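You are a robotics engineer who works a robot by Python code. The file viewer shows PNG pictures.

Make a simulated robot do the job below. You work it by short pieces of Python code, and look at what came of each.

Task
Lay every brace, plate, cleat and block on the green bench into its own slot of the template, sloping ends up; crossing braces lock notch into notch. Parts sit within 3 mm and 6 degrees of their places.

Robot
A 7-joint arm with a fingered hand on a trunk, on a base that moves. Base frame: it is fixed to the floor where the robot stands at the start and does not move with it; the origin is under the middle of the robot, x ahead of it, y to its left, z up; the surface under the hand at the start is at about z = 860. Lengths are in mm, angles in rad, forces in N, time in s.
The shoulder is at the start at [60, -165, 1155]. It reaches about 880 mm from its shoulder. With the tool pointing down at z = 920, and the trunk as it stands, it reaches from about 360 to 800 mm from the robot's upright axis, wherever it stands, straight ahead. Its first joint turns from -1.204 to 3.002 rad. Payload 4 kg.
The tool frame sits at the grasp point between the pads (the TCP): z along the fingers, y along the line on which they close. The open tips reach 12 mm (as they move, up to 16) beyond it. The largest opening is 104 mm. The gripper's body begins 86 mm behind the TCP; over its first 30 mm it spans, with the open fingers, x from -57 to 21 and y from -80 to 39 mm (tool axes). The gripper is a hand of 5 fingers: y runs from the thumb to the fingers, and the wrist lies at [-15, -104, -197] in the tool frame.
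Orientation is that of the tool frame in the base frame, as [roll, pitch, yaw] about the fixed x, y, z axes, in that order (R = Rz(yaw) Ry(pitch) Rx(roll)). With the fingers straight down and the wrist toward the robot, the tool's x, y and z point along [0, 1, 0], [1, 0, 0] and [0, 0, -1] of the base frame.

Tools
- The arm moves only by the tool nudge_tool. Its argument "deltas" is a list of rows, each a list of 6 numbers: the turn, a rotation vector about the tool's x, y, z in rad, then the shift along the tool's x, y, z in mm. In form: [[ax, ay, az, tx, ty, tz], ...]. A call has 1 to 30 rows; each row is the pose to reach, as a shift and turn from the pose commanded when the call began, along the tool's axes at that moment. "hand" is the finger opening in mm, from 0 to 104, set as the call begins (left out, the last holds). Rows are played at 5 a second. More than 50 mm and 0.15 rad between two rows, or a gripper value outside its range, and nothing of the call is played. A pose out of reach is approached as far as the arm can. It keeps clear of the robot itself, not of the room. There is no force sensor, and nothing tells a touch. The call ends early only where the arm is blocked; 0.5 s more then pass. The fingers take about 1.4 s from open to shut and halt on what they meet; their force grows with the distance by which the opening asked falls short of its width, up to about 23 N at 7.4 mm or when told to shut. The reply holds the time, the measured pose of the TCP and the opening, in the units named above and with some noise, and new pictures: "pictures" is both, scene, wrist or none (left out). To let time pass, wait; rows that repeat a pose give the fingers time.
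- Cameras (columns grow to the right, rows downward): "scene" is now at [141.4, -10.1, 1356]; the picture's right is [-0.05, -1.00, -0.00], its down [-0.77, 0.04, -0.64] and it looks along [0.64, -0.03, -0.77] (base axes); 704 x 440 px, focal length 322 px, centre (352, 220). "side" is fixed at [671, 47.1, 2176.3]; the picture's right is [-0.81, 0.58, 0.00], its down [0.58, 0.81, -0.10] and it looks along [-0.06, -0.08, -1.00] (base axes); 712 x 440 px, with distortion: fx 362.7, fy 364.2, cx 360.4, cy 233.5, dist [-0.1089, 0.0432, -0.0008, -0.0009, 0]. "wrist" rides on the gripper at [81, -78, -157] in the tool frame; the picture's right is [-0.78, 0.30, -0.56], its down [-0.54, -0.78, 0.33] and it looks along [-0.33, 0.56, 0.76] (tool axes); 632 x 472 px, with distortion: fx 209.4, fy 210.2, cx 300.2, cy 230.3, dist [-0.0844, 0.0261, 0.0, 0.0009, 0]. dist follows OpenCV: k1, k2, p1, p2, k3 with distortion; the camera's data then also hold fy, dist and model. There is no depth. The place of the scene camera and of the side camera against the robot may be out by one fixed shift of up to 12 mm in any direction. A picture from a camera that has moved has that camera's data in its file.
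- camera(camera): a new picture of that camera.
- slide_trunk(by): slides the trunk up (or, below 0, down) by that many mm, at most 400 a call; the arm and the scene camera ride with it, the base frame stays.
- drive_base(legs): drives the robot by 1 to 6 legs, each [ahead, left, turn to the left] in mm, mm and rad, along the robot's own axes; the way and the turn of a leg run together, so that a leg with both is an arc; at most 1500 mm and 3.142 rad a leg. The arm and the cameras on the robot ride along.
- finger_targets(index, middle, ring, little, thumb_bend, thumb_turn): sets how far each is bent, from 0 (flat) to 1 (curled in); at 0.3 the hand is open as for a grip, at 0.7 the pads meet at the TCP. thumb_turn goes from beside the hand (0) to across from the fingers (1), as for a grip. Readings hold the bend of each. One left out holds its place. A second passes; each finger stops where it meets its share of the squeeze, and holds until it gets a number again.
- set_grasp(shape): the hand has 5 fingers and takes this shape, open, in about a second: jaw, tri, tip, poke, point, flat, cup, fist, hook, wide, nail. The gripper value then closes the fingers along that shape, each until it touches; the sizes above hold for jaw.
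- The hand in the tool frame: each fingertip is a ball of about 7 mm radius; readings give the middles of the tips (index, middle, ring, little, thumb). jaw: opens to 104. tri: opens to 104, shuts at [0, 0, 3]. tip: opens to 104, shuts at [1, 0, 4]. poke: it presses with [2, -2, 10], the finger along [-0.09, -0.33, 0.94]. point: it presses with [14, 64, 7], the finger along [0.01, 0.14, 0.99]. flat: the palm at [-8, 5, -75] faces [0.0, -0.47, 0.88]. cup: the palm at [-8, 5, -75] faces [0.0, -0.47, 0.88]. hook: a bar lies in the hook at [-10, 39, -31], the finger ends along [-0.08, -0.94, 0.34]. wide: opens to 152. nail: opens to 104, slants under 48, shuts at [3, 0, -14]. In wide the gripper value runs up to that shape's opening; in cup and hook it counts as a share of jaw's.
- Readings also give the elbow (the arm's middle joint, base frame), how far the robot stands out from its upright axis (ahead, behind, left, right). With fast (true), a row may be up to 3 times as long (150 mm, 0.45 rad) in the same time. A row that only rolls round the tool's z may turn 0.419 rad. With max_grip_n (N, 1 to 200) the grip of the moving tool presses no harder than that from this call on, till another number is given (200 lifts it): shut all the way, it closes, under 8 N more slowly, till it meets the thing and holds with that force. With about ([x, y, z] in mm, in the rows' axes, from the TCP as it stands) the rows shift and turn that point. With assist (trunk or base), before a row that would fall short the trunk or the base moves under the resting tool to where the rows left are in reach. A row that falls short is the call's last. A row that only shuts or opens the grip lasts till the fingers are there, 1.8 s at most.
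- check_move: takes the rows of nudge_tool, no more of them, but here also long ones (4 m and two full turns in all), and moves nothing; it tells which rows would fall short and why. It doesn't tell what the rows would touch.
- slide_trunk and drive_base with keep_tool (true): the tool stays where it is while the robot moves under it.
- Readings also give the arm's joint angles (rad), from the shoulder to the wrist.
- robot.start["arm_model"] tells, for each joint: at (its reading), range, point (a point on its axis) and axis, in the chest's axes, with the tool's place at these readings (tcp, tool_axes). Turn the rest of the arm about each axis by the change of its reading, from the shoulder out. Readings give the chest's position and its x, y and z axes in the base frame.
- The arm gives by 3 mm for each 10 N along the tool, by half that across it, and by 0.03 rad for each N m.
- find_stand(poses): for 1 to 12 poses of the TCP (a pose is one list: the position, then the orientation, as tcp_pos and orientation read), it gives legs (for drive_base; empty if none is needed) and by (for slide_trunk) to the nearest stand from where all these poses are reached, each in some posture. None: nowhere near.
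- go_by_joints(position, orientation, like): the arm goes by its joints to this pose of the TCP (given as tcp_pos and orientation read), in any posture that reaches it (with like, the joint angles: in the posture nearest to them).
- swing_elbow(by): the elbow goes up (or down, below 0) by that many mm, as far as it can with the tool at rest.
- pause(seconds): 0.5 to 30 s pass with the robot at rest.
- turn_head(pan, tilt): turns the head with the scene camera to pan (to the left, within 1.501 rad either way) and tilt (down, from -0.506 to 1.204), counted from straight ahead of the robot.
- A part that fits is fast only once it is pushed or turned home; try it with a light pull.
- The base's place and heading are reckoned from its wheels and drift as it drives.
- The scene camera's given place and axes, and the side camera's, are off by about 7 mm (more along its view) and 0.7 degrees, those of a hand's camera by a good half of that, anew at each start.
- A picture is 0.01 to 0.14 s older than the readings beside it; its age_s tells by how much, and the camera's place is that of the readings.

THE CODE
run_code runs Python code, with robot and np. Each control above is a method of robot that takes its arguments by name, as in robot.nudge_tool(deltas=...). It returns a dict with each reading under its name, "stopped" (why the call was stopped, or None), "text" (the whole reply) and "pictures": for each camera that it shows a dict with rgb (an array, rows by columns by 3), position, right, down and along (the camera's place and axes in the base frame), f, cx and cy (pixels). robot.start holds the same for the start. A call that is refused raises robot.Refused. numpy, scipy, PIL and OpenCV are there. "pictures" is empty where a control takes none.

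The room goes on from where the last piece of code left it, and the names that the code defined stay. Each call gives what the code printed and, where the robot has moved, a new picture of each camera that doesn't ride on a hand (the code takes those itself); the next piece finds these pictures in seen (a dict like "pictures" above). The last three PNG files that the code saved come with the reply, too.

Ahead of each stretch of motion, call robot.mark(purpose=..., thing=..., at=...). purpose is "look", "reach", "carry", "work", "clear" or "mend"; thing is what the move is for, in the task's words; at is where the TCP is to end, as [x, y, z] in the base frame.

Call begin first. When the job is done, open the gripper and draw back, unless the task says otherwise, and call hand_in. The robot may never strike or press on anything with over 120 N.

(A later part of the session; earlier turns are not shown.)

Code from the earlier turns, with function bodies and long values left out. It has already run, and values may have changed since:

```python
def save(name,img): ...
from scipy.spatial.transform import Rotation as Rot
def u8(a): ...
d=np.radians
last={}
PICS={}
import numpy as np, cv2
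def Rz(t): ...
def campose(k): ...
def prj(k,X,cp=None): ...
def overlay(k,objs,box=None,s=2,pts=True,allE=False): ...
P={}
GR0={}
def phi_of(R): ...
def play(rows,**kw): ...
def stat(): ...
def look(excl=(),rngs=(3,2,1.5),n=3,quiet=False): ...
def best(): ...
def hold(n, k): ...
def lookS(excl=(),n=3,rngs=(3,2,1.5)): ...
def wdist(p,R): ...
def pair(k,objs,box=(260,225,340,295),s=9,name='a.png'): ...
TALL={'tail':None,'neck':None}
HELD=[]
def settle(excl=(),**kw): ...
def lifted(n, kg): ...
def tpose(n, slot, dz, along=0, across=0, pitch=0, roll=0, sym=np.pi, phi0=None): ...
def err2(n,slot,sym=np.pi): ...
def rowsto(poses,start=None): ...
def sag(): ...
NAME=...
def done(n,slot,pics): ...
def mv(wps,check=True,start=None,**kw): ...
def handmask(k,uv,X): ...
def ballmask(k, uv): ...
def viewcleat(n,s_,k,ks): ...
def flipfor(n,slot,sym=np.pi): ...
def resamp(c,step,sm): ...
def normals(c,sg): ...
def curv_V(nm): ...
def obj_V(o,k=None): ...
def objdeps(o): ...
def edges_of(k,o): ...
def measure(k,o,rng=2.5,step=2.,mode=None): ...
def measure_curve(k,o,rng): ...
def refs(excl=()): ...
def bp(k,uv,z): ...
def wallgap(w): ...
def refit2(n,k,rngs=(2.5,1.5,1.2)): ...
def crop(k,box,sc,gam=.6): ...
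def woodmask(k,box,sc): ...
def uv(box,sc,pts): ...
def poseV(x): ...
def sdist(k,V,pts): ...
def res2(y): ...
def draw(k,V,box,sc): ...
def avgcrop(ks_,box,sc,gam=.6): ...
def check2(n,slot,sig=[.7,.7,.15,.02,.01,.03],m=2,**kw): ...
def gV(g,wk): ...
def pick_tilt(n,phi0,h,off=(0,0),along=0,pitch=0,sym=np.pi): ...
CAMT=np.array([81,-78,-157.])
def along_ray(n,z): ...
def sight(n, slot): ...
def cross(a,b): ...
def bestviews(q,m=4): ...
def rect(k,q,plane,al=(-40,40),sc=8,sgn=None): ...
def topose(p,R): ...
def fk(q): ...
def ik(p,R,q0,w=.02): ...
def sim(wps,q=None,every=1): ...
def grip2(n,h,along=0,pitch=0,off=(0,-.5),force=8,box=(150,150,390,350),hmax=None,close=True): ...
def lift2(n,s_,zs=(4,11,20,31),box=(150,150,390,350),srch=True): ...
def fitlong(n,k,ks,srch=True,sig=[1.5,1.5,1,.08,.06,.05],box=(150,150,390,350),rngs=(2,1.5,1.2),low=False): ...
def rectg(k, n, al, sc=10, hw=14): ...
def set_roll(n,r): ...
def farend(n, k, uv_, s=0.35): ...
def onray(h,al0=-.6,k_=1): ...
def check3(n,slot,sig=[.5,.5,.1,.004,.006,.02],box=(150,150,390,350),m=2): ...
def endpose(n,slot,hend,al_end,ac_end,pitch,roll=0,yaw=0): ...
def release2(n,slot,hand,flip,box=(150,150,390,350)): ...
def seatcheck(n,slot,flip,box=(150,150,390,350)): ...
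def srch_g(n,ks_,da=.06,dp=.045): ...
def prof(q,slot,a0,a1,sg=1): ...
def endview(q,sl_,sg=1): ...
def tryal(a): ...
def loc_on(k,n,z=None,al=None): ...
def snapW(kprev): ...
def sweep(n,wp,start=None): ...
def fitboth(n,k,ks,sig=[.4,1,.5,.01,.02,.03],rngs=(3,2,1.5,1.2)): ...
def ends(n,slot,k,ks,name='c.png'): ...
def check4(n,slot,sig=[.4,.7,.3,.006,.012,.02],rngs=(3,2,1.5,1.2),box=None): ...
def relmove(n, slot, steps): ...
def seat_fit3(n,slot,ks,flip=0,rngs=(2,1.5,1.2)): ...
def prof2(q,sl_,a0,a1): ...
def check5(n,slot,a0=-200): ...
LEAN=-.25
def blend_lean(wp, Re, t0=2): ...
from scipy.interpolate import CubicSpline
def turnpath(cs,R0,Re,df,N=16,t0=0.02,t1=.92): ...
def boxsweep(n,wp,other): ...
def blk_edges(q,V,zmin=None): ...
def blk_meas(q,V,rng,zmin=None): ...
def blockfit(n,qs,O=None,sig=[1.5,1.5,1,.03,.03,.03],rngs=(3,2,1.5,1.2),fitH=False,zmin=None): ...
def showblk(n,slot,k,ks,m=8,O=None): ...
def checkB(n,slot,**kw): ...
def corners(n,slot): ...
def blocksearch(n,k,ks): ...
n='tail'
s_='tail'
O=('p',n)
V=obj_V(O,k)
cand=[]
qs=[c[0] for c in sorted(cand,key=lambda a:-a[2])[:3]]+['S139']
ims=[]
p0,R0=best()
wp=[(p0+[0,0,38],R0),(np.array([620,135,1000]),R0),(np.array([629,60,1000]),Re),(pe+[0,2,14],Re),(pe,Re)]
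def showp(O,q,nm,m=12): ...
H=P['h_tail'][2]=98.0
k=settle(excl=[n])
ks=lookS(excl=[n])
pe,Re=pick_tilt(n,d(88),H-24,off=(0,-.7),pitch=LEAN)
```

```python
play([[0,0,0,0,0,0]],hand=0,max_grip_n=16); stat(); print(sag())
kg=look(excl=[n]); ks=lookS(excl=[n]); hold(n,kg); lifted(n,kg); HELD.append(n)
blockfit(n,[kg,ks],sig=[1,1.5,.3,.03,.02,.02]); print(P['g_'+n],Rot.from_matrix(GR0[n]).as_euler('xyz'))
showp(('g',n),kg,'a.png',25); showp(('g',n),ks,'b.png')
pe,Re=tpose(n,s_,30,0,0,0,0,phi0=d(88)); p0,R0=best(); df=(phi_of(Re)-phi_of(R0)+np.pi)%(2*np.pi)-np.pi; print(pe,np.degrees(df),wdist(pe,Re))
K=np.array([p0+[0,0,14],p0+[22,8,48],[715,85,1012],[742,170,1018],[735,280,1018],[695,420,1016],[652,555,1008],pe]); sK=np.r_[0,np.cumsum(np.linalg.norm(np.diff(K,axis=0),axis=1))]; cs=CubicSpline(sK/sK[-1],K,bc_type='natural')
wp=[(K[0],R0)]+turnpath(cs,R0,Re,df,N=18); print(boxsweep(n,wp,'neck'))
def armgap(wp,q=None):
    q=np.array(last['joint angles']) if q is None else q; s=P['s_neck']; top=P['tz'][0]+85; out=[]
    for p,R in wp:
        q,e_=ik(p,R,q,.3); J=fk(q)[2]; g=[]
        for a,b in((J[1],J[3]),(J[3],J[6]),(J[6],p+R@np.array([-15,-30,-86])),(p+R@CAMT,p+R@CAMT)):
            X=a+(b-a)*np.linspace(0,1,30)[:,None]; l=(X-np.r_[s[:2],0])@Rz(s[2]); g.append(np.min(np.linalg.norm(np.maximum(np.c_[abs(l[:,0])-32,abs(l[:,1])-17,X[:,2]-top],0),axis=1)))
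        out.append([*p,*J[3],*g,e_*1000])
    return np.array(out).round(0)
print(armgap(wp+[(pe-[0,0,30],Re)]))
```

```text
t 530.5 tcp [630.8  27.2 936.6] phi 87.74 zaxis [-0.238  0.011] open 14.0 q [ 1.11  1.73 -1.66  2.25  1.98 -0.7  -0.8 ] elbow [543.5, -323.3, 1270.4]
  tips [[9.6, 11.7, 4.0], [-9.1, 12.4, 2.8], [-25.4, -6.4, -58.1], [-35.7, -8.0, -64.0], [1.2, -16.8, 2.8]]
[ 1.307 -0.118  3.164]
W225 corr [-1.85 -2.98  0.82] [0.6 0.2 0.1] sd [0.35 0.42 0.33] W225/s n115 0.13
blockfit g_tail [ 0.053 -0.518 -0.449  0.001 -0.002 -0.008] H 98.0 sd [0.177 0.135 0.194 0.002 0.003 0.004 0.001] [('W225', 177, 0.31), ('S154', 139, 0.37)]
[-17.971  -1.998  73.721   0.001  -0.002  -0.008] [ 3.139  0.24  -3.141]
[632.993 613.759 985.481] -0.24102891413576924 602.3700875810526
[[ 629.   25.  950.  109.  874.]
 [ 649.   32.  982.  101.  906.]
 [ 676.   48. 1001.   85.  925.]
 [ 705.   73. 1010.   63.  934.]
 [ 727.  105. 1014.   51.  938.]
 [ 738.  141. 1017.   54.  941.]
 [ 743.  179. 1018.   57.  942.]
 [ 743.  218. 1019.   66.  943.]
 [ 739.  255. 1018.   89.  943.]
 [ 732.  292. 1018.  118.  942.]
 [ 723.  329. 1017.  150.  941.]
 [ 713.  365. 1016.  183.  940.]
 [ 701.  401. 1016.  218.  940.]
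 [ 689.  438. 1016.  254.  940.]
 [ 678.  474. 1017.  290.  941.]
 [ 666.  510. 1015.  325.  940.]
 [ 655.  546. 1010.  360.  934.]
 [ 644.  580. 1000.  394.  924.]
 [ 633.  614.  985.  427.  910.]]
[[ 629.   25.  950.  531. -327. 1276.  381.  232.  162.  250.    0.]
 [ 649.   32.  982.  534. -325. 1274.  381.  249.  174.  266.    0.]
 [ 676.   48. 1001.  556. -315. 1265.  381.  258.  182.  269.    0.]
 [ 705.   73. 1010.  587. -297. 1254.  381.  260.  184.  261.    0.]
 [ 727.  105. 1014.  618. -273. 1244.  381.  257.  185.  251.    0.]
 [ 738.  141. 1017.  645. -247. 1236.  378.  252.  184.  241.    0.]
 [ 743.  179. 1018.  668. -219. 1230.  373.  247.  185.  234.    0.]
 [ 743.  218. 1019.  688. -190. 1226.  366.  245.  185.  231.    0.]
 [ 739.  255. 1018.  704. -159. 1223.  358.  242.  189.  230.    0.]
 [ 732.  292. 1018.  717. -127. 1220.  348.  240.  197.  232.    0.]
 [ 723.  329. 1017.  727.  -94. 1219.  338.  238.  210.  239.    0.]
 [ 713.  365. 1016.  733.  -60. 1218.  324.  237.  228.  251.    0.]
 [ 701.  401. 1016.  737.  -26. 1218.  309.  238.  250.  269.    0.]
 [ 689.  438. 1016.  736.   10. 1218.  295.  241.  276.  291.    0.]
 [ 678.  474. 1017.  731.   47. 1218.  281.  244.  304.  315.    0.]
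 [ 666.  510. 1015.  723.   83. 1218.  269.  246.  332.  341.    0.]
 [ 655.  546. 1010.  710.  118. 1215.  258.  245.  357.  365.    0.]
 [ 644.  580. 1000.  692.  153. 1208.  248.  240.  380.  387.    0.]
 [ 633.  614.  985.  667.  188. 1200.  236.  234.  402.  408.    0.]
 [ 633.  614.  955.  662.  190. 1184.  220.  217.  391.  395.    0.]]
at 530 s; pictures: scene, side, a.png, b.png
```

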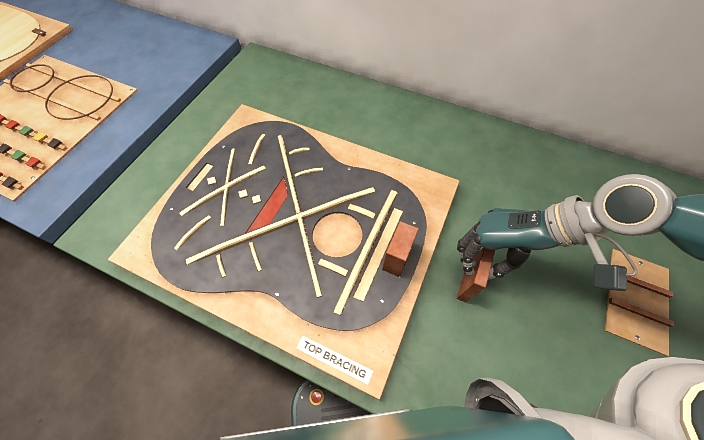

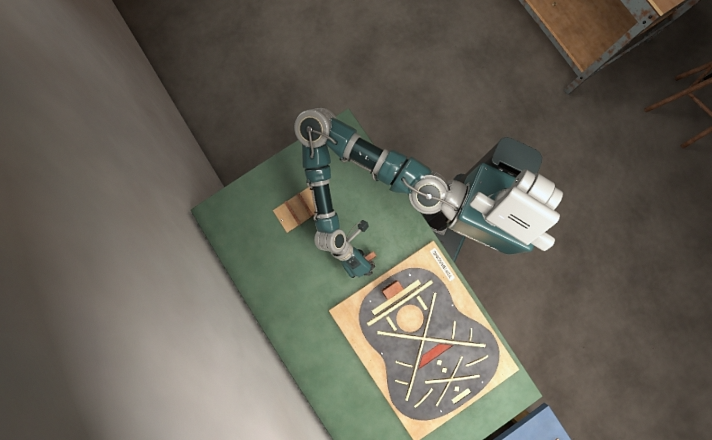

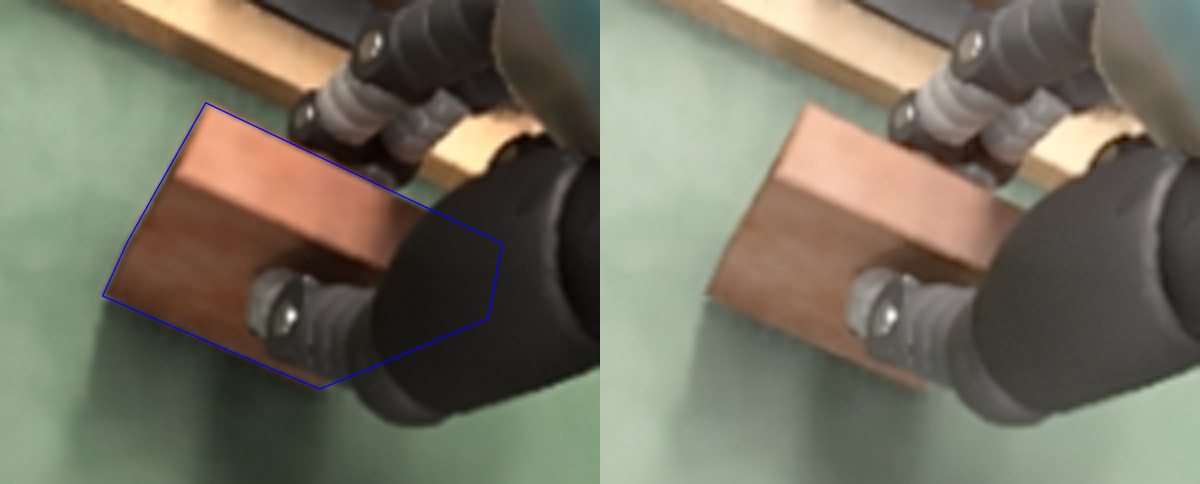

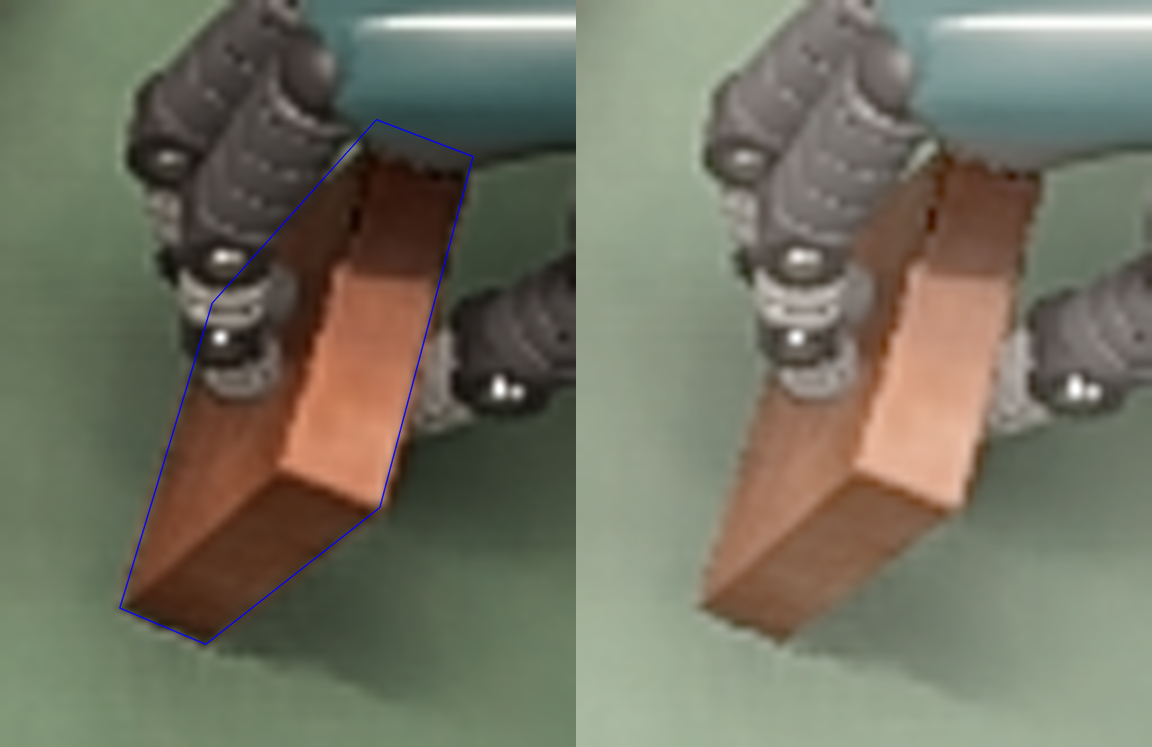

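```python
robot.mark(purpose='carry',thing=NAME[n],at=list(pe-[0,0,30]))
mv(wp); stat()
k=settle(excl=[s_]); ks=lookS(excl=[s_]); blocksearch(n,k,ks); blockfit(n,[k,ks],sig=[1.5,1.5,.5,.03,.03,.03]); e=err2(n,s_); corners(n,s_); showblk(n,s_,k,ks); print(sag())
```

```text
24 rows
t 536.3 tcp [633.8 617.  980.8] phi 87.46 zaxis [-0.247  0.005] open 12.7 q [ 1.38 -0.07 -1.53  0.97  1.62 -0.85  0.02] elbow [665.2, 188.9, 1193.8]
  tips [[7.3, 12.0, 3.8], [-9.1, 12.4, 2.8], [-26.1, -4.4, -65.0], [-37.1, -6.0, -69.3], [0.1, -15.5, 2.8]]
W226 corr [-1.12 -1.63 -0.95] [-0.4  1.5  0.7] sd [0.43 0.3  0.22] W226/s n89 0.10
[(255, np.float64(-0.02)), (247, np.float64(0.02)), (246, np.float64(0.0)), (212, np.float64(-0.04)), (209, np.float64(0.04)), (200, np.float64(0.06)), (171, np.float64(-0.06))]
blockfit g_tail [0.208 0.332 0.923 0.01  0.02  0.01 ] H 98.0 sd [0.202 0.165 0.312 0.002 0.004 0.004 0.001] [('W226', 184, 0.18), ('S155', 155, 0.23)]
ERR along -1.15 across 0.02 (ends +0.27/--0.24) h 23.29 (ends 23.72/22.86) yaw 7.1 pitch -12 roll 17
  corner +1-1: gap to end 1.41, to side 0.59, h 23.87
  corner +1+1: gap to end 1.54, to side 0.04, h 23.56
  corner -1-1: gap to end -0.76, to side 0.07, h 23.02
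  corner -1+1: gap to end -0.88, to side 0.55, h 22.71
[0.627 1.084 0.936]
at 537 s; pictures: scene, side, a.png, b.png
```

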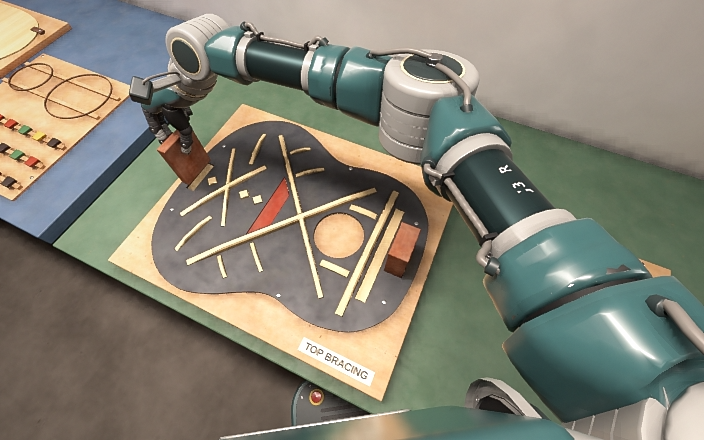

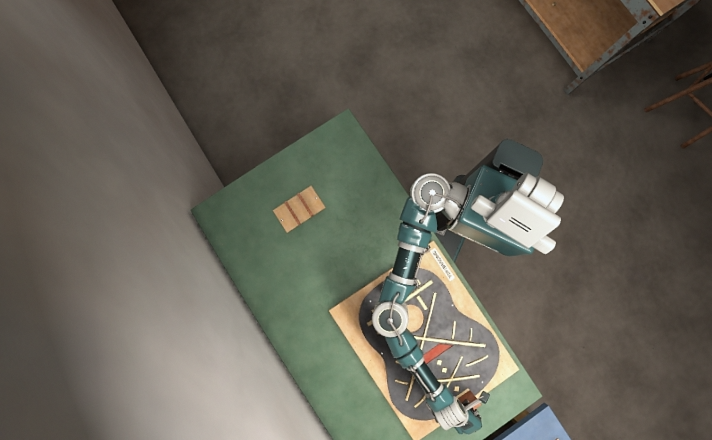

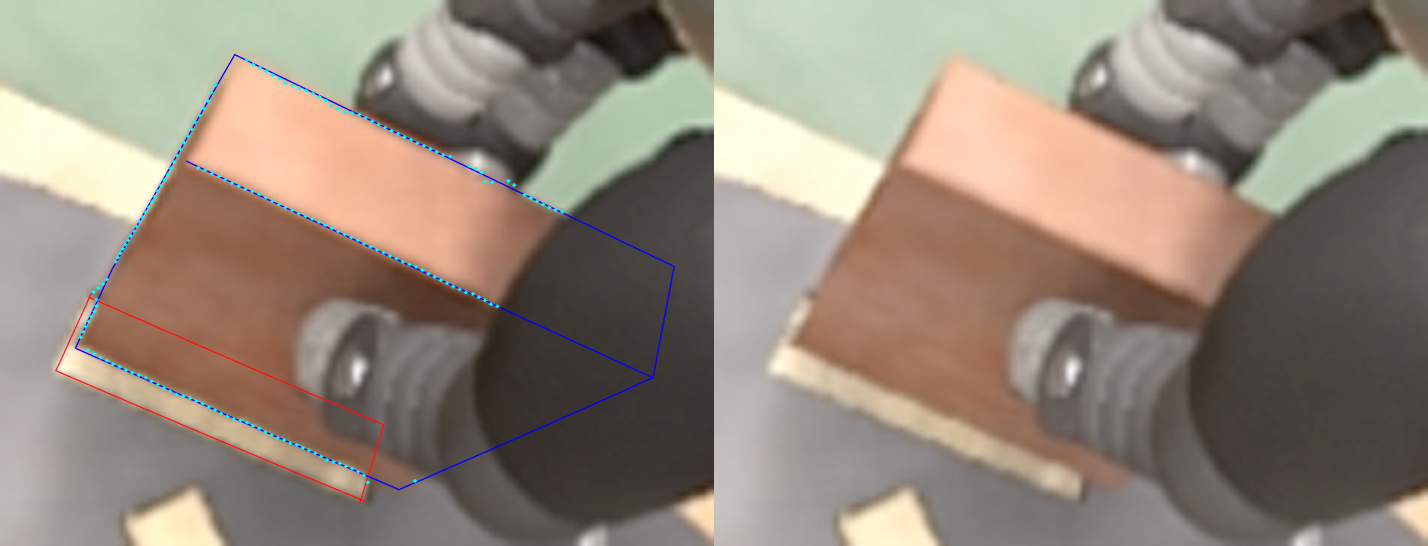

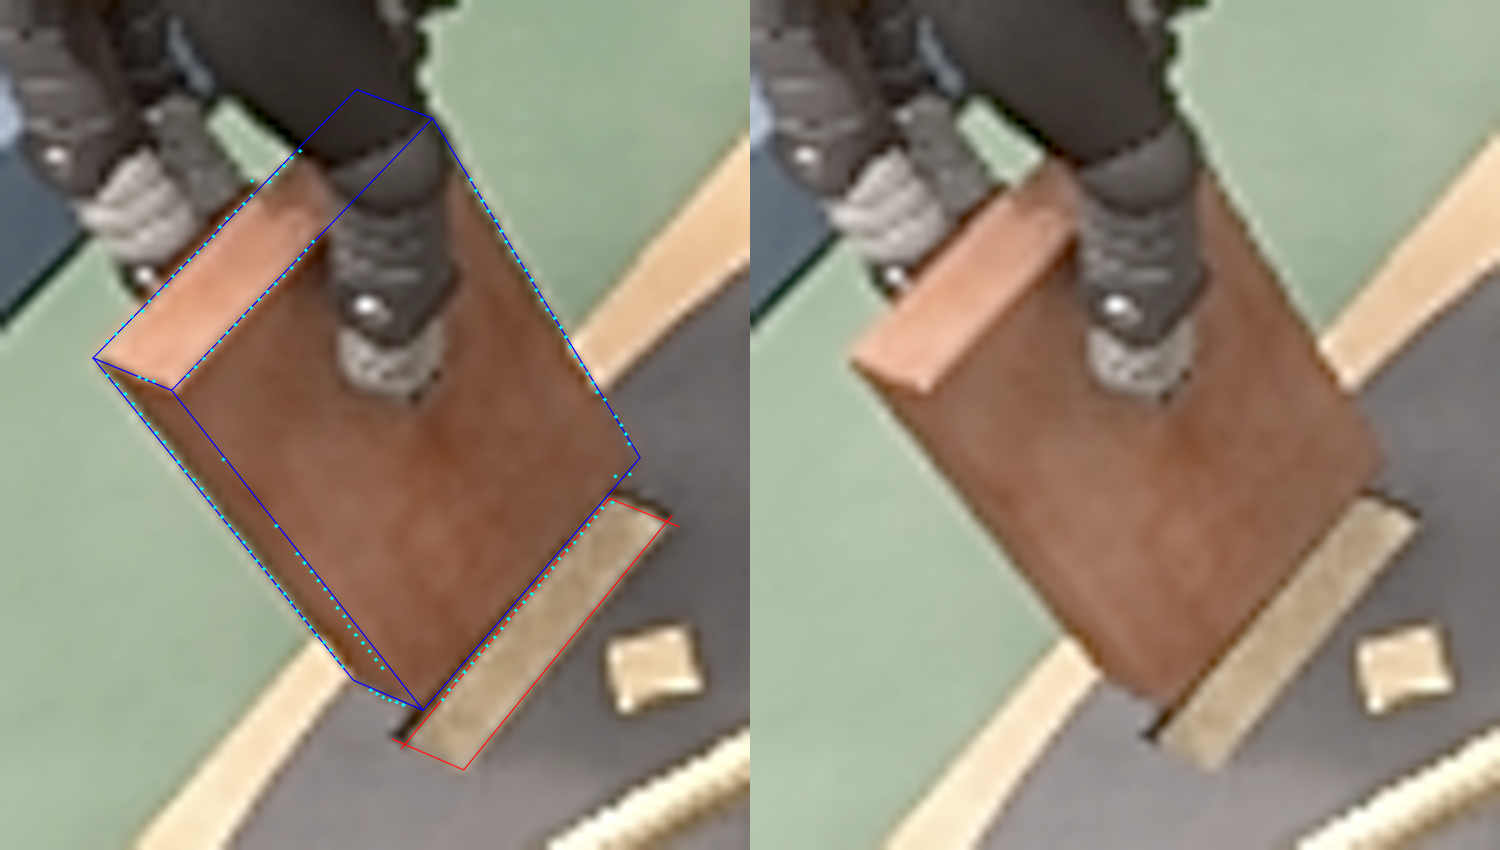

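```python
w=tpose(n,s_,10,-1.2,.9,.05,-.08)
mv([w],vmax=6,rad=0); stat()
k,ks,e=checkB(n,s_,sig=[.7,.7,.4,.015,.015,.015])
```

```text
4 rows
t 538.1 tcp [628.4 611.3 966.2] phi 88.47 zaxis [-0.19   0.094] open 12.7 q [ 1.35  0.01 -1.58  1.13  1.5  -0.72  0.1 ] elbow [680.5, 166.2, 1184.5]
  tips [[7.3, 12.0, 3.8], [-9.1, 12.4, 2.8], [-26.1, -4.4, -65.0], [-37.1, -6.0, -69.3], [0.1, -15.5, 2.8]]
W227 corr [-1.27 -1.82 -1.22] [-0.3  1.4  1.8] sd [0.42 0.31 0.24] W227/s n84 0.16
blockfit g_tail [ 0.21   0.015  0.327  0.001  0.007 -0.   ] H 98.0 sd [0.214 0.206 0.316 0.003 0.004 0.005 0.001] [('W227', 171, 0.2), ('S156', 123, 0.15)]
ERR along 0.13 across -0.24 (ends +-0.51/-0.02) h 9.34 (ends 7.87/10.82) yaw -7.3 pitch 41 roll -74
  corner +1-1: gap to end 0.32, to side -0.17, h 7.22
  corner +1+1: gap to end 0.13, to side 0.84, h 8.54
  corner -1-1: gap to end 0.39, to side 0.36, h 10.14
  corner -1+1: gap to end 0.58, to side 0.32, h 11.46
sag [ 0.5  1.7 -0.2]
at 539 s; pictures: scene, side, a.png, b.png
```

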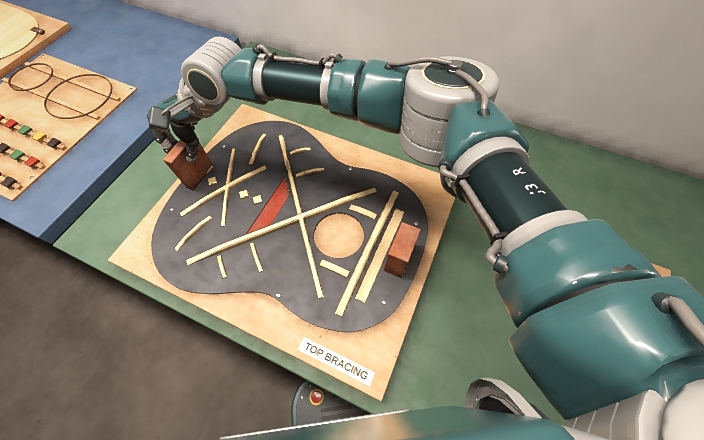

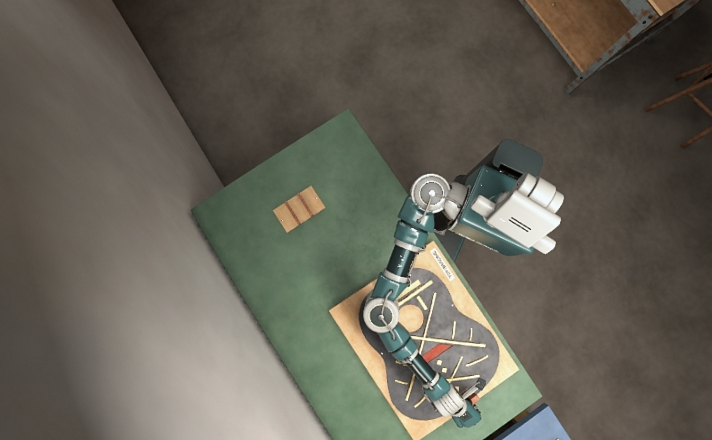

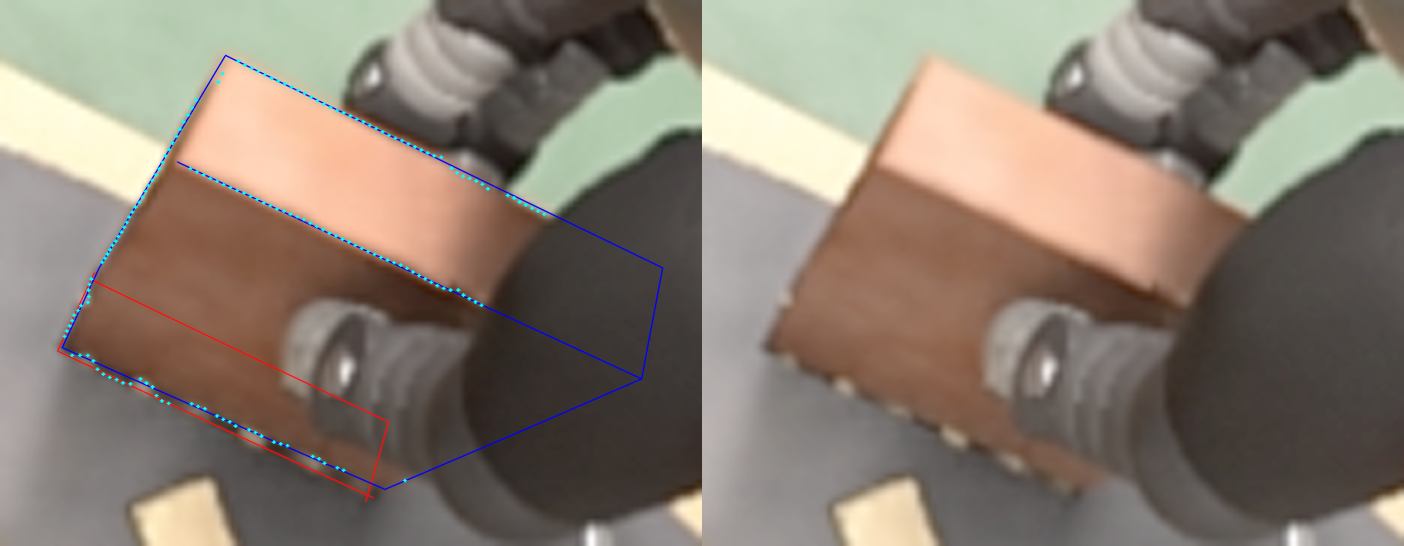

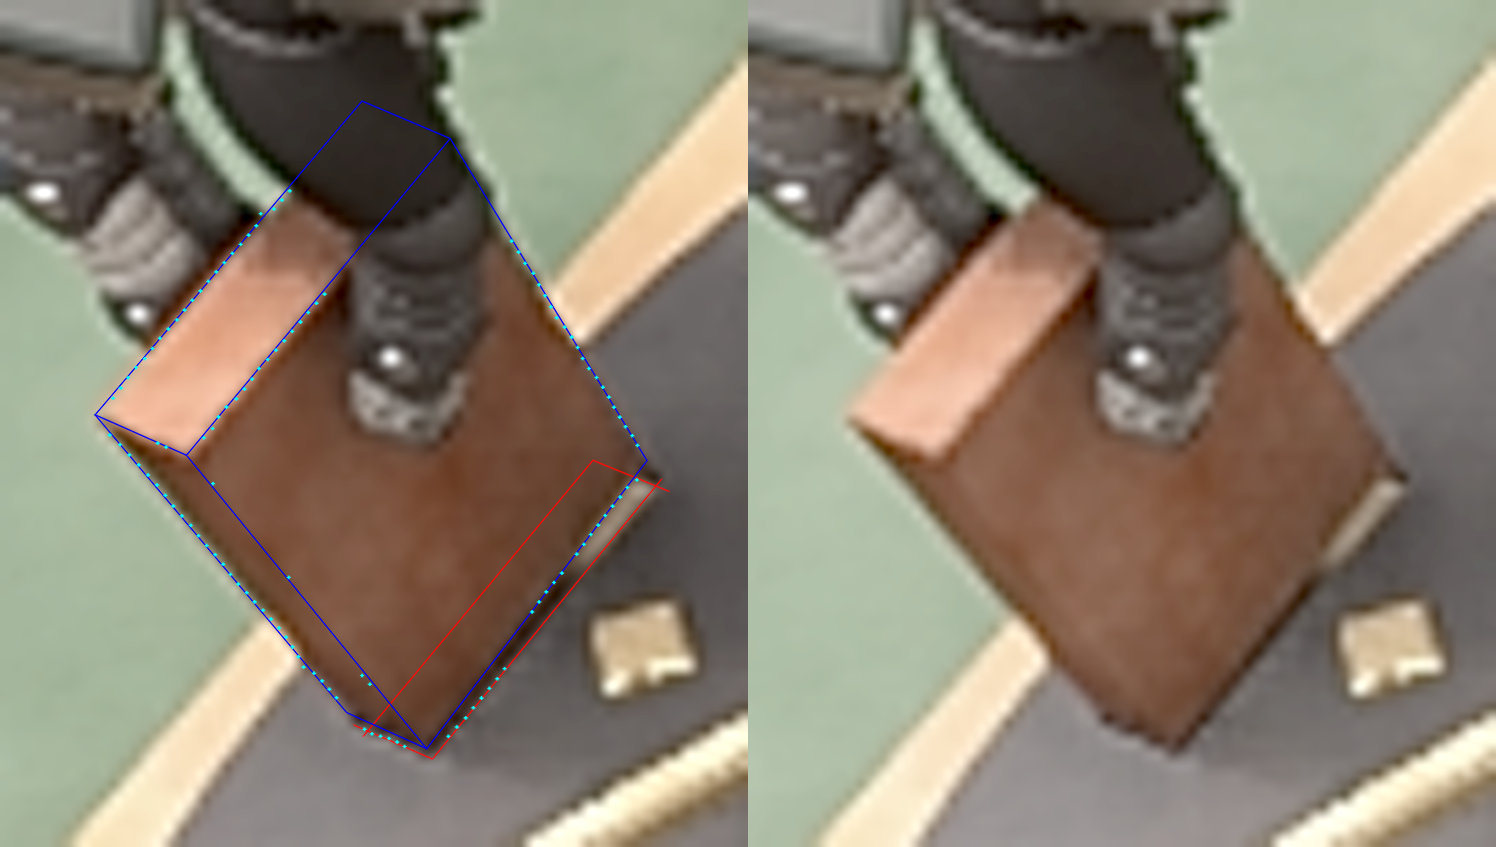

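```python
w=[tpose(n,s_,*a) for a in((8.3,-1.0,.9,.05,-.08),(6.8,-1.0,.9,.05,-.08),(5.5,-.9,.7,.05,-.08))]
play(rowsto(w)); stat()
k,ks,e=checkB(n,s_,sig=[.7,.7,.4,.015,.015,.015])
```

```text
t 539.7 tcp [628.3 609.8 963. ] phi 87.97 zaxis [-0.174  0.101] open 11.6 q [ 1.35  0.01 -1.59  1.14  1.47 -0.7   0.13] elbow [681.4, 166.5, 1180.7]
  tips [[9.5, 12.4, 3.9], [-7.5, 12.9, 4.2], [-26.1, -4.4, -65.0], [-37.1, -6.0, -69.3], [-0.6, -14.3, 2.5]]
W228 corr [-1.78 -2.06 -0.54] [-0.9  1.8  1.1] sd [0.42 0.31 0.25] W228/s n75 0.12
blockfit g_tail [ 1.001  0.457  0.17   0.002  0.011 -0.025] H 98.0 sd [0.207 0.175 0.316 0.002 0.003 0.004 0.001] [('W228', 182, 0.16), ('S157', 143, 0.19)]
ERR along -0.38 across 1.26 (ends +0.41/-2.12) h 4.00 (ends 2.30/5.71) yaw -23.5 pitch 47 roll -82
  corner +1-1: gap to end 0.99, to side 0.76, h 1.58
  corner +1+1: gap to end 0.50, to side -0.07, h 3.06
  corner -1-1: gap to end -0.25, to side 2.45, h 4.95
  corner -1+1: gap to end 0.24, to side -1.76, h 6.43
sag [-1.   0.1 -1.4]
at 540 s; pictures: scene, side, a.png, b.png
```

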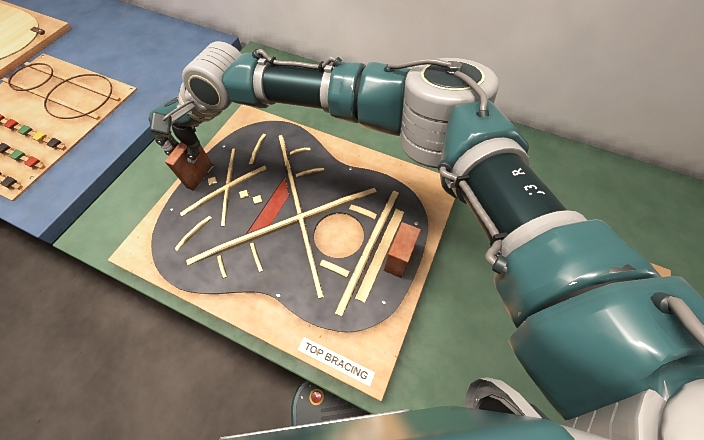

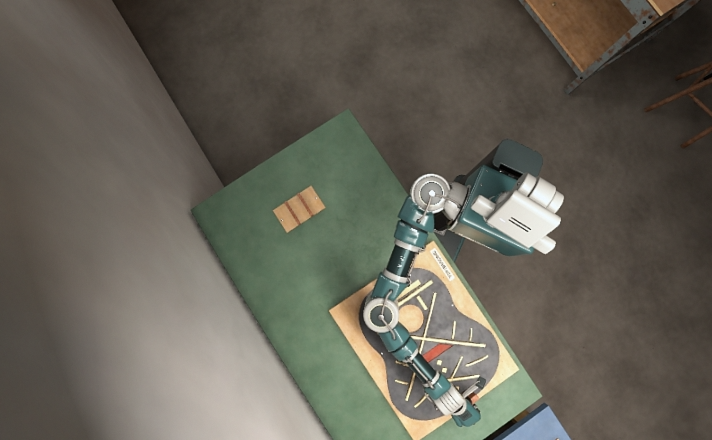

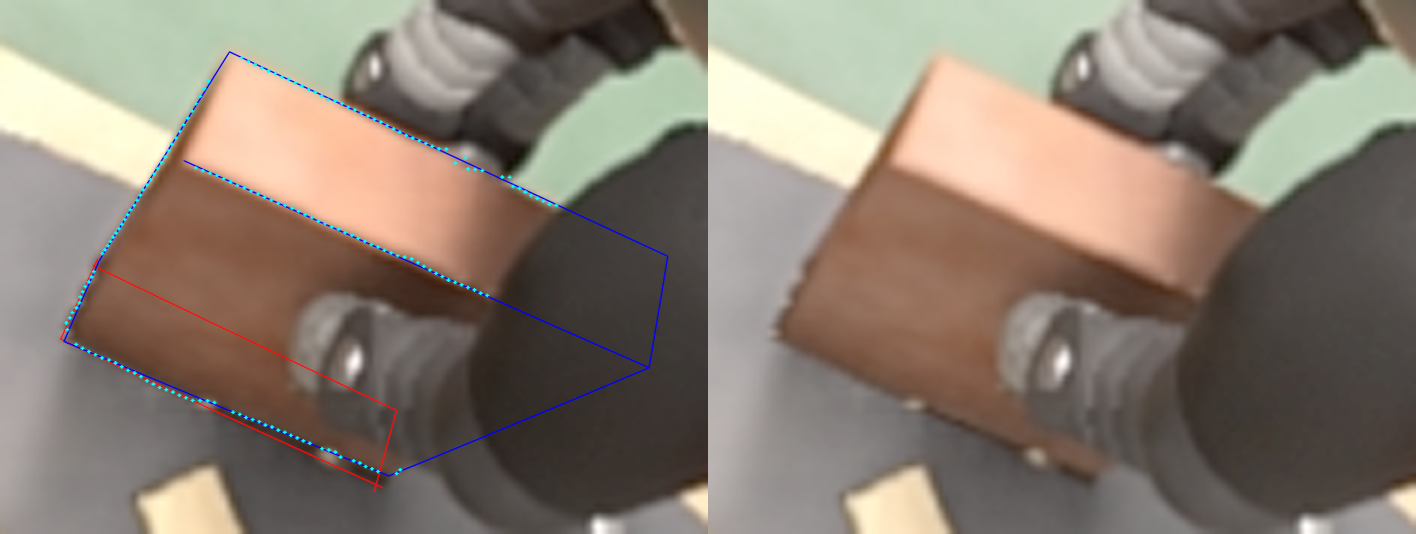

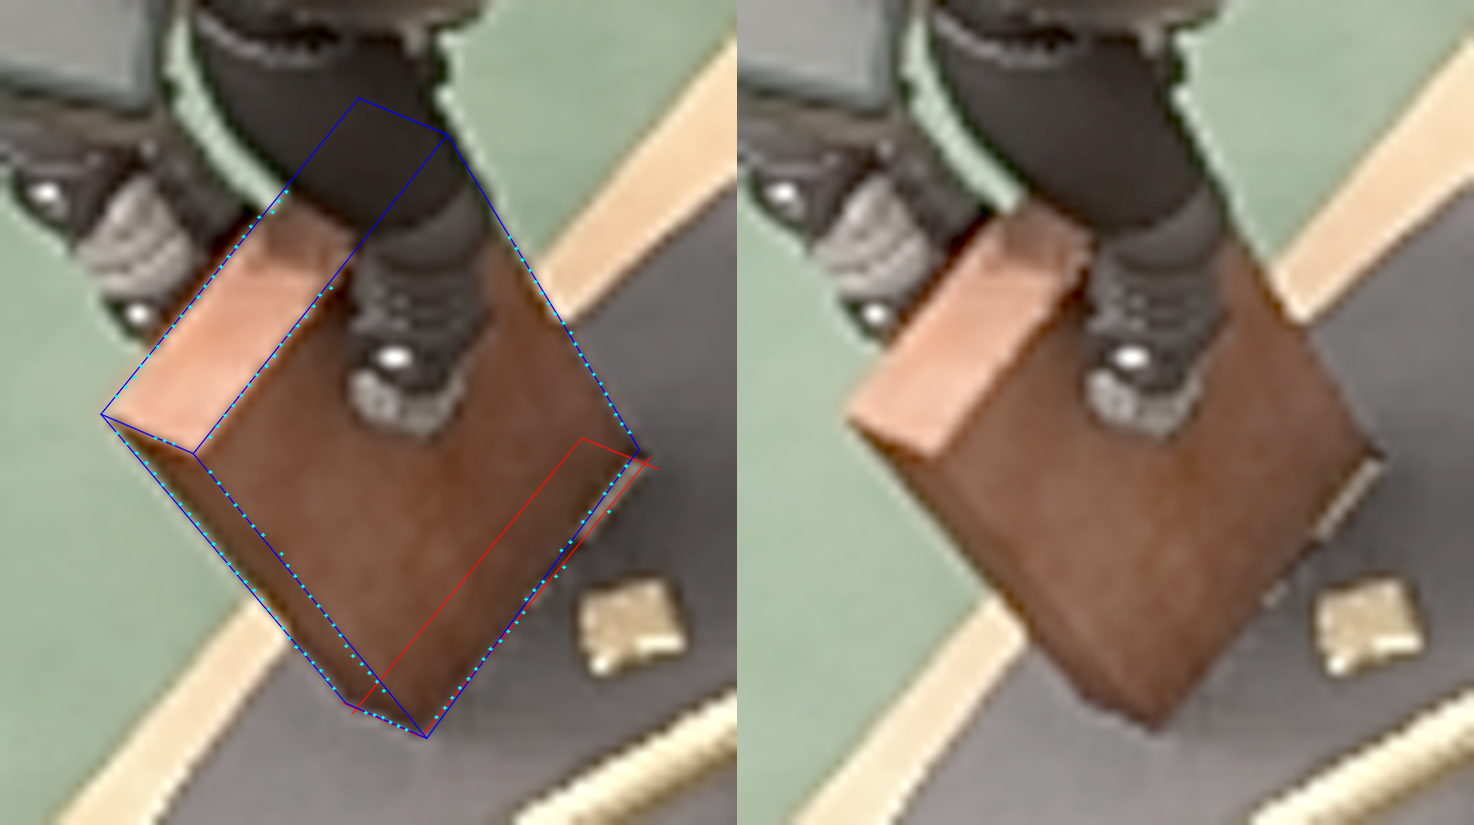

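```python
gfree=P['g_'+n]-np.array([1.001,0.457,0.17,0.002,0.011,-0.025]); gnow=P['g_'+n].copy(); P['g_'+n][:]=gfree; err2(n,s_)
w=[tpose(n,s_,*a) for a in((4.6,-.6,.2,.052,-.07),(4.6,-.1,-.2,.052,-.05),(4.5,.3,-.3,.05,-.03))]
play(rowsto(w)); stat()
k,ks,e=checkB(n,s_,sig=[1,1,.4,.02,.02,.025])
```

```text
ERR along -1.39 across 0.81 (ends +0.89/-0.73) h 3.95 (ends 1.93/5.97) yaw 2.1 pitch 56 roll -80
t 541.0 tcp [627.9 613.8 962.7] phi 88.09 zaxis [-0.178  0.056] open 11.5 q [ 1.36 -0.03 -1.58  1.08  1.5  -0.76  0.11] elbow [672.4, 178.8, 1183.9]
  tips [[9.5, 12.4, 3.9], [-7.5, 12.9, 4.2], [-26.1, -4.4, -65.0], [-37.1, -6.0, -69.3], [0.5, -15.2, 2.6]]
W229 corr [-0.77 -2.72 -1.08] [-1.1  0.7  1.5] sd [0.41 0.29 0.24] W229/s n88 0.12
blockfit g_tail [-0.353  0.18   0.115  0.006 -0.01  -0.025] H 98.0 sd [0.215 0.243 0.307 0.003 0.004 0.004 0.001] [('W229', 174, 0.26), ('S158', 152, 0.17)]
ERR along -0.08 across 0.49 (ends +-0.49/-1.48) h 5.47 (ends 3.19/7.76) yaw -27.2 pitch 63 roll -34
  corner +1-1: gap to end 0.75, to side -0.16, h 2.90
  corner +1+1: gap to end 0.22, to side 0.81, h 3.51
  corner -1-1: gap to end 0.07, to side 1.79, h 7.44
  corner -1+1: gap to end 0.59, to side -1.15, h 8.05
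sag [ 0.1  1.  -0.5]
at 542 s; pictures: scene, side, a.png, b.png
```

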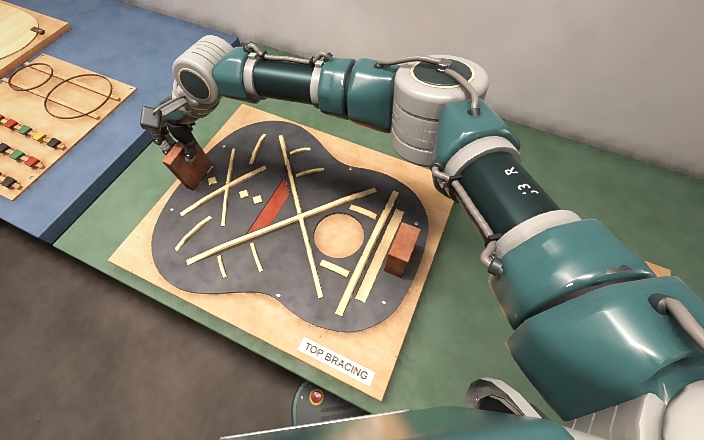

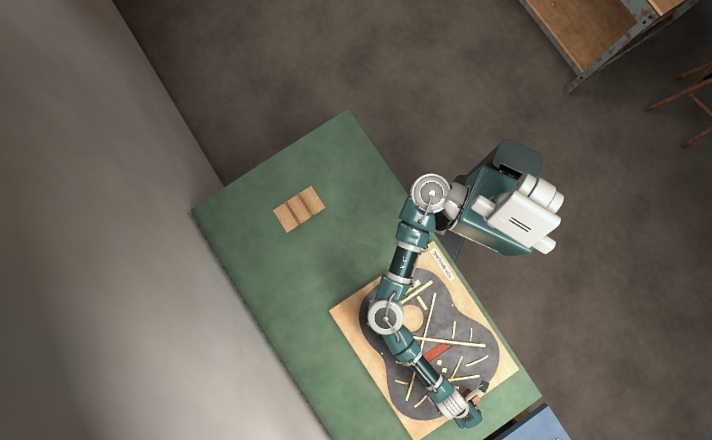

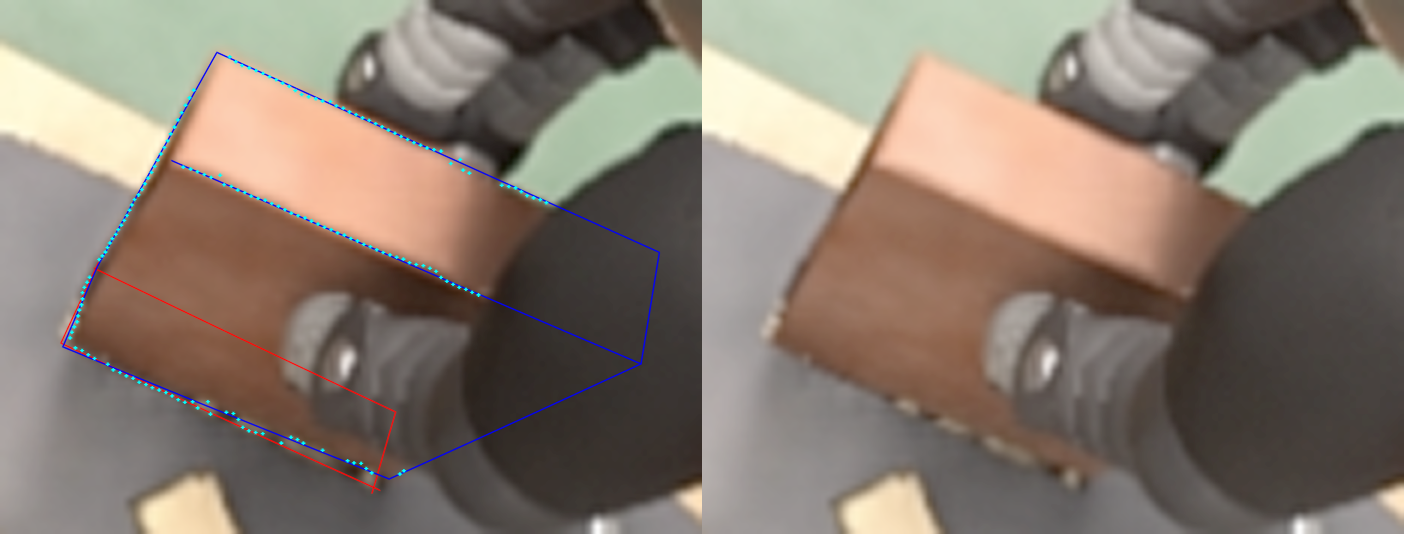

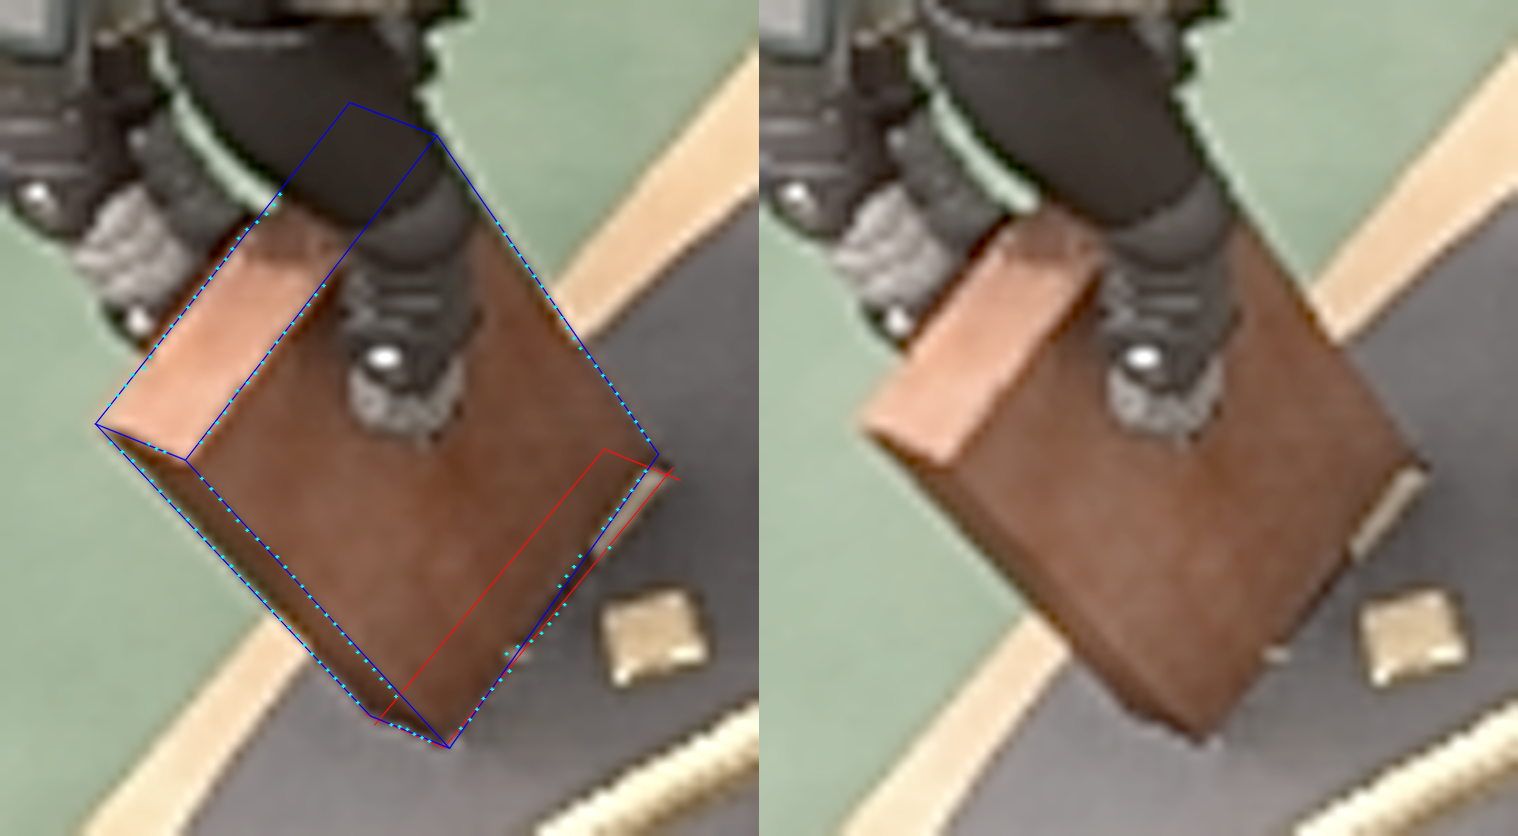

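```python
w=[tpose(n,s_,*a) for a in((5.0,.2,.1,.06,-.03),(4.5,.35,0,.056,-.02),(3.7,.45,0,.044,-.01),(2.8,.5,0,.03,0),(1.9,.45,0,.016,0),(1.0,.4,0,.005,0))]
play(rowsto(w)); stat()
k=settle(excl=[s_]); ks=lookS(excl=[s_]); blocksearch(n,k,ks); blockfit(n,[k,ks],sig=[1.5,1.5,.5,.03,.03,.03],rngs=(2,1.5,1.2)); e=err2(n,s_); corners(n,s_); showblk(n,s_,k,ks); print(sag())
```

```text
t 543.2 tcp [630.8 614.  958.2] phi 86.19 zaxis [-0.237  0.03 ] open 11.5 q [ 1.34 -0.05 -1.55  1.    1.56 -0.8   0.07] elbow [665.5, 181.7, 1178.5]
  tips [[9.5, 12.4, 3.9], [-7.5, 12.9, 4.2], [-26.1, -4.4, -65.0], [-37.1, -6.0, -69.3], [0.5, -15.2, 2.6]]
W230 corr [-1.93 -1.7  -0.71] [-0.3  2.4  1.1] sd [0.41 0.27 0.23] W230/s n91 0.13
[(306, np.float64(0.0)), (291, np.float64(-0.02)), (272, np.float64(-0.04)), (270, np.float64(0.02)), (237, np.float64(-0.06)), (233, np.float64(0.04)), (211, np.float64(0.06))]
blockfit g_tail [-0.67   0.28  -0.015 -0.001 -0.01   0.001] H 98.0 sd [0.225 0.229 0.352 0.003 0.004 0.005 0.001] [('W230', 168, 0.25), ('S159', 134, 0.21)]
ERR along 0.09 across 0.50 (ends +0.58/-0.42) h 1.02 (ends 0.59/1.46) yaw 2.3 pitch 12 roll -1
  corner +1-1: gap to end 0.21, to side 0.90, h 0.58
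  corner +1+1: gap to end 0.25, to side -0.27, h 0.59
  corner -1-1: gap to end 0.44, to side 0.73, h 1.45
  corner -1+1: gap to end 0.40, to side -0.11, h 1.46
[-1.217 -0.661 -0.552]
at 544 s; pictures: scene, side, a.png, b.png
```

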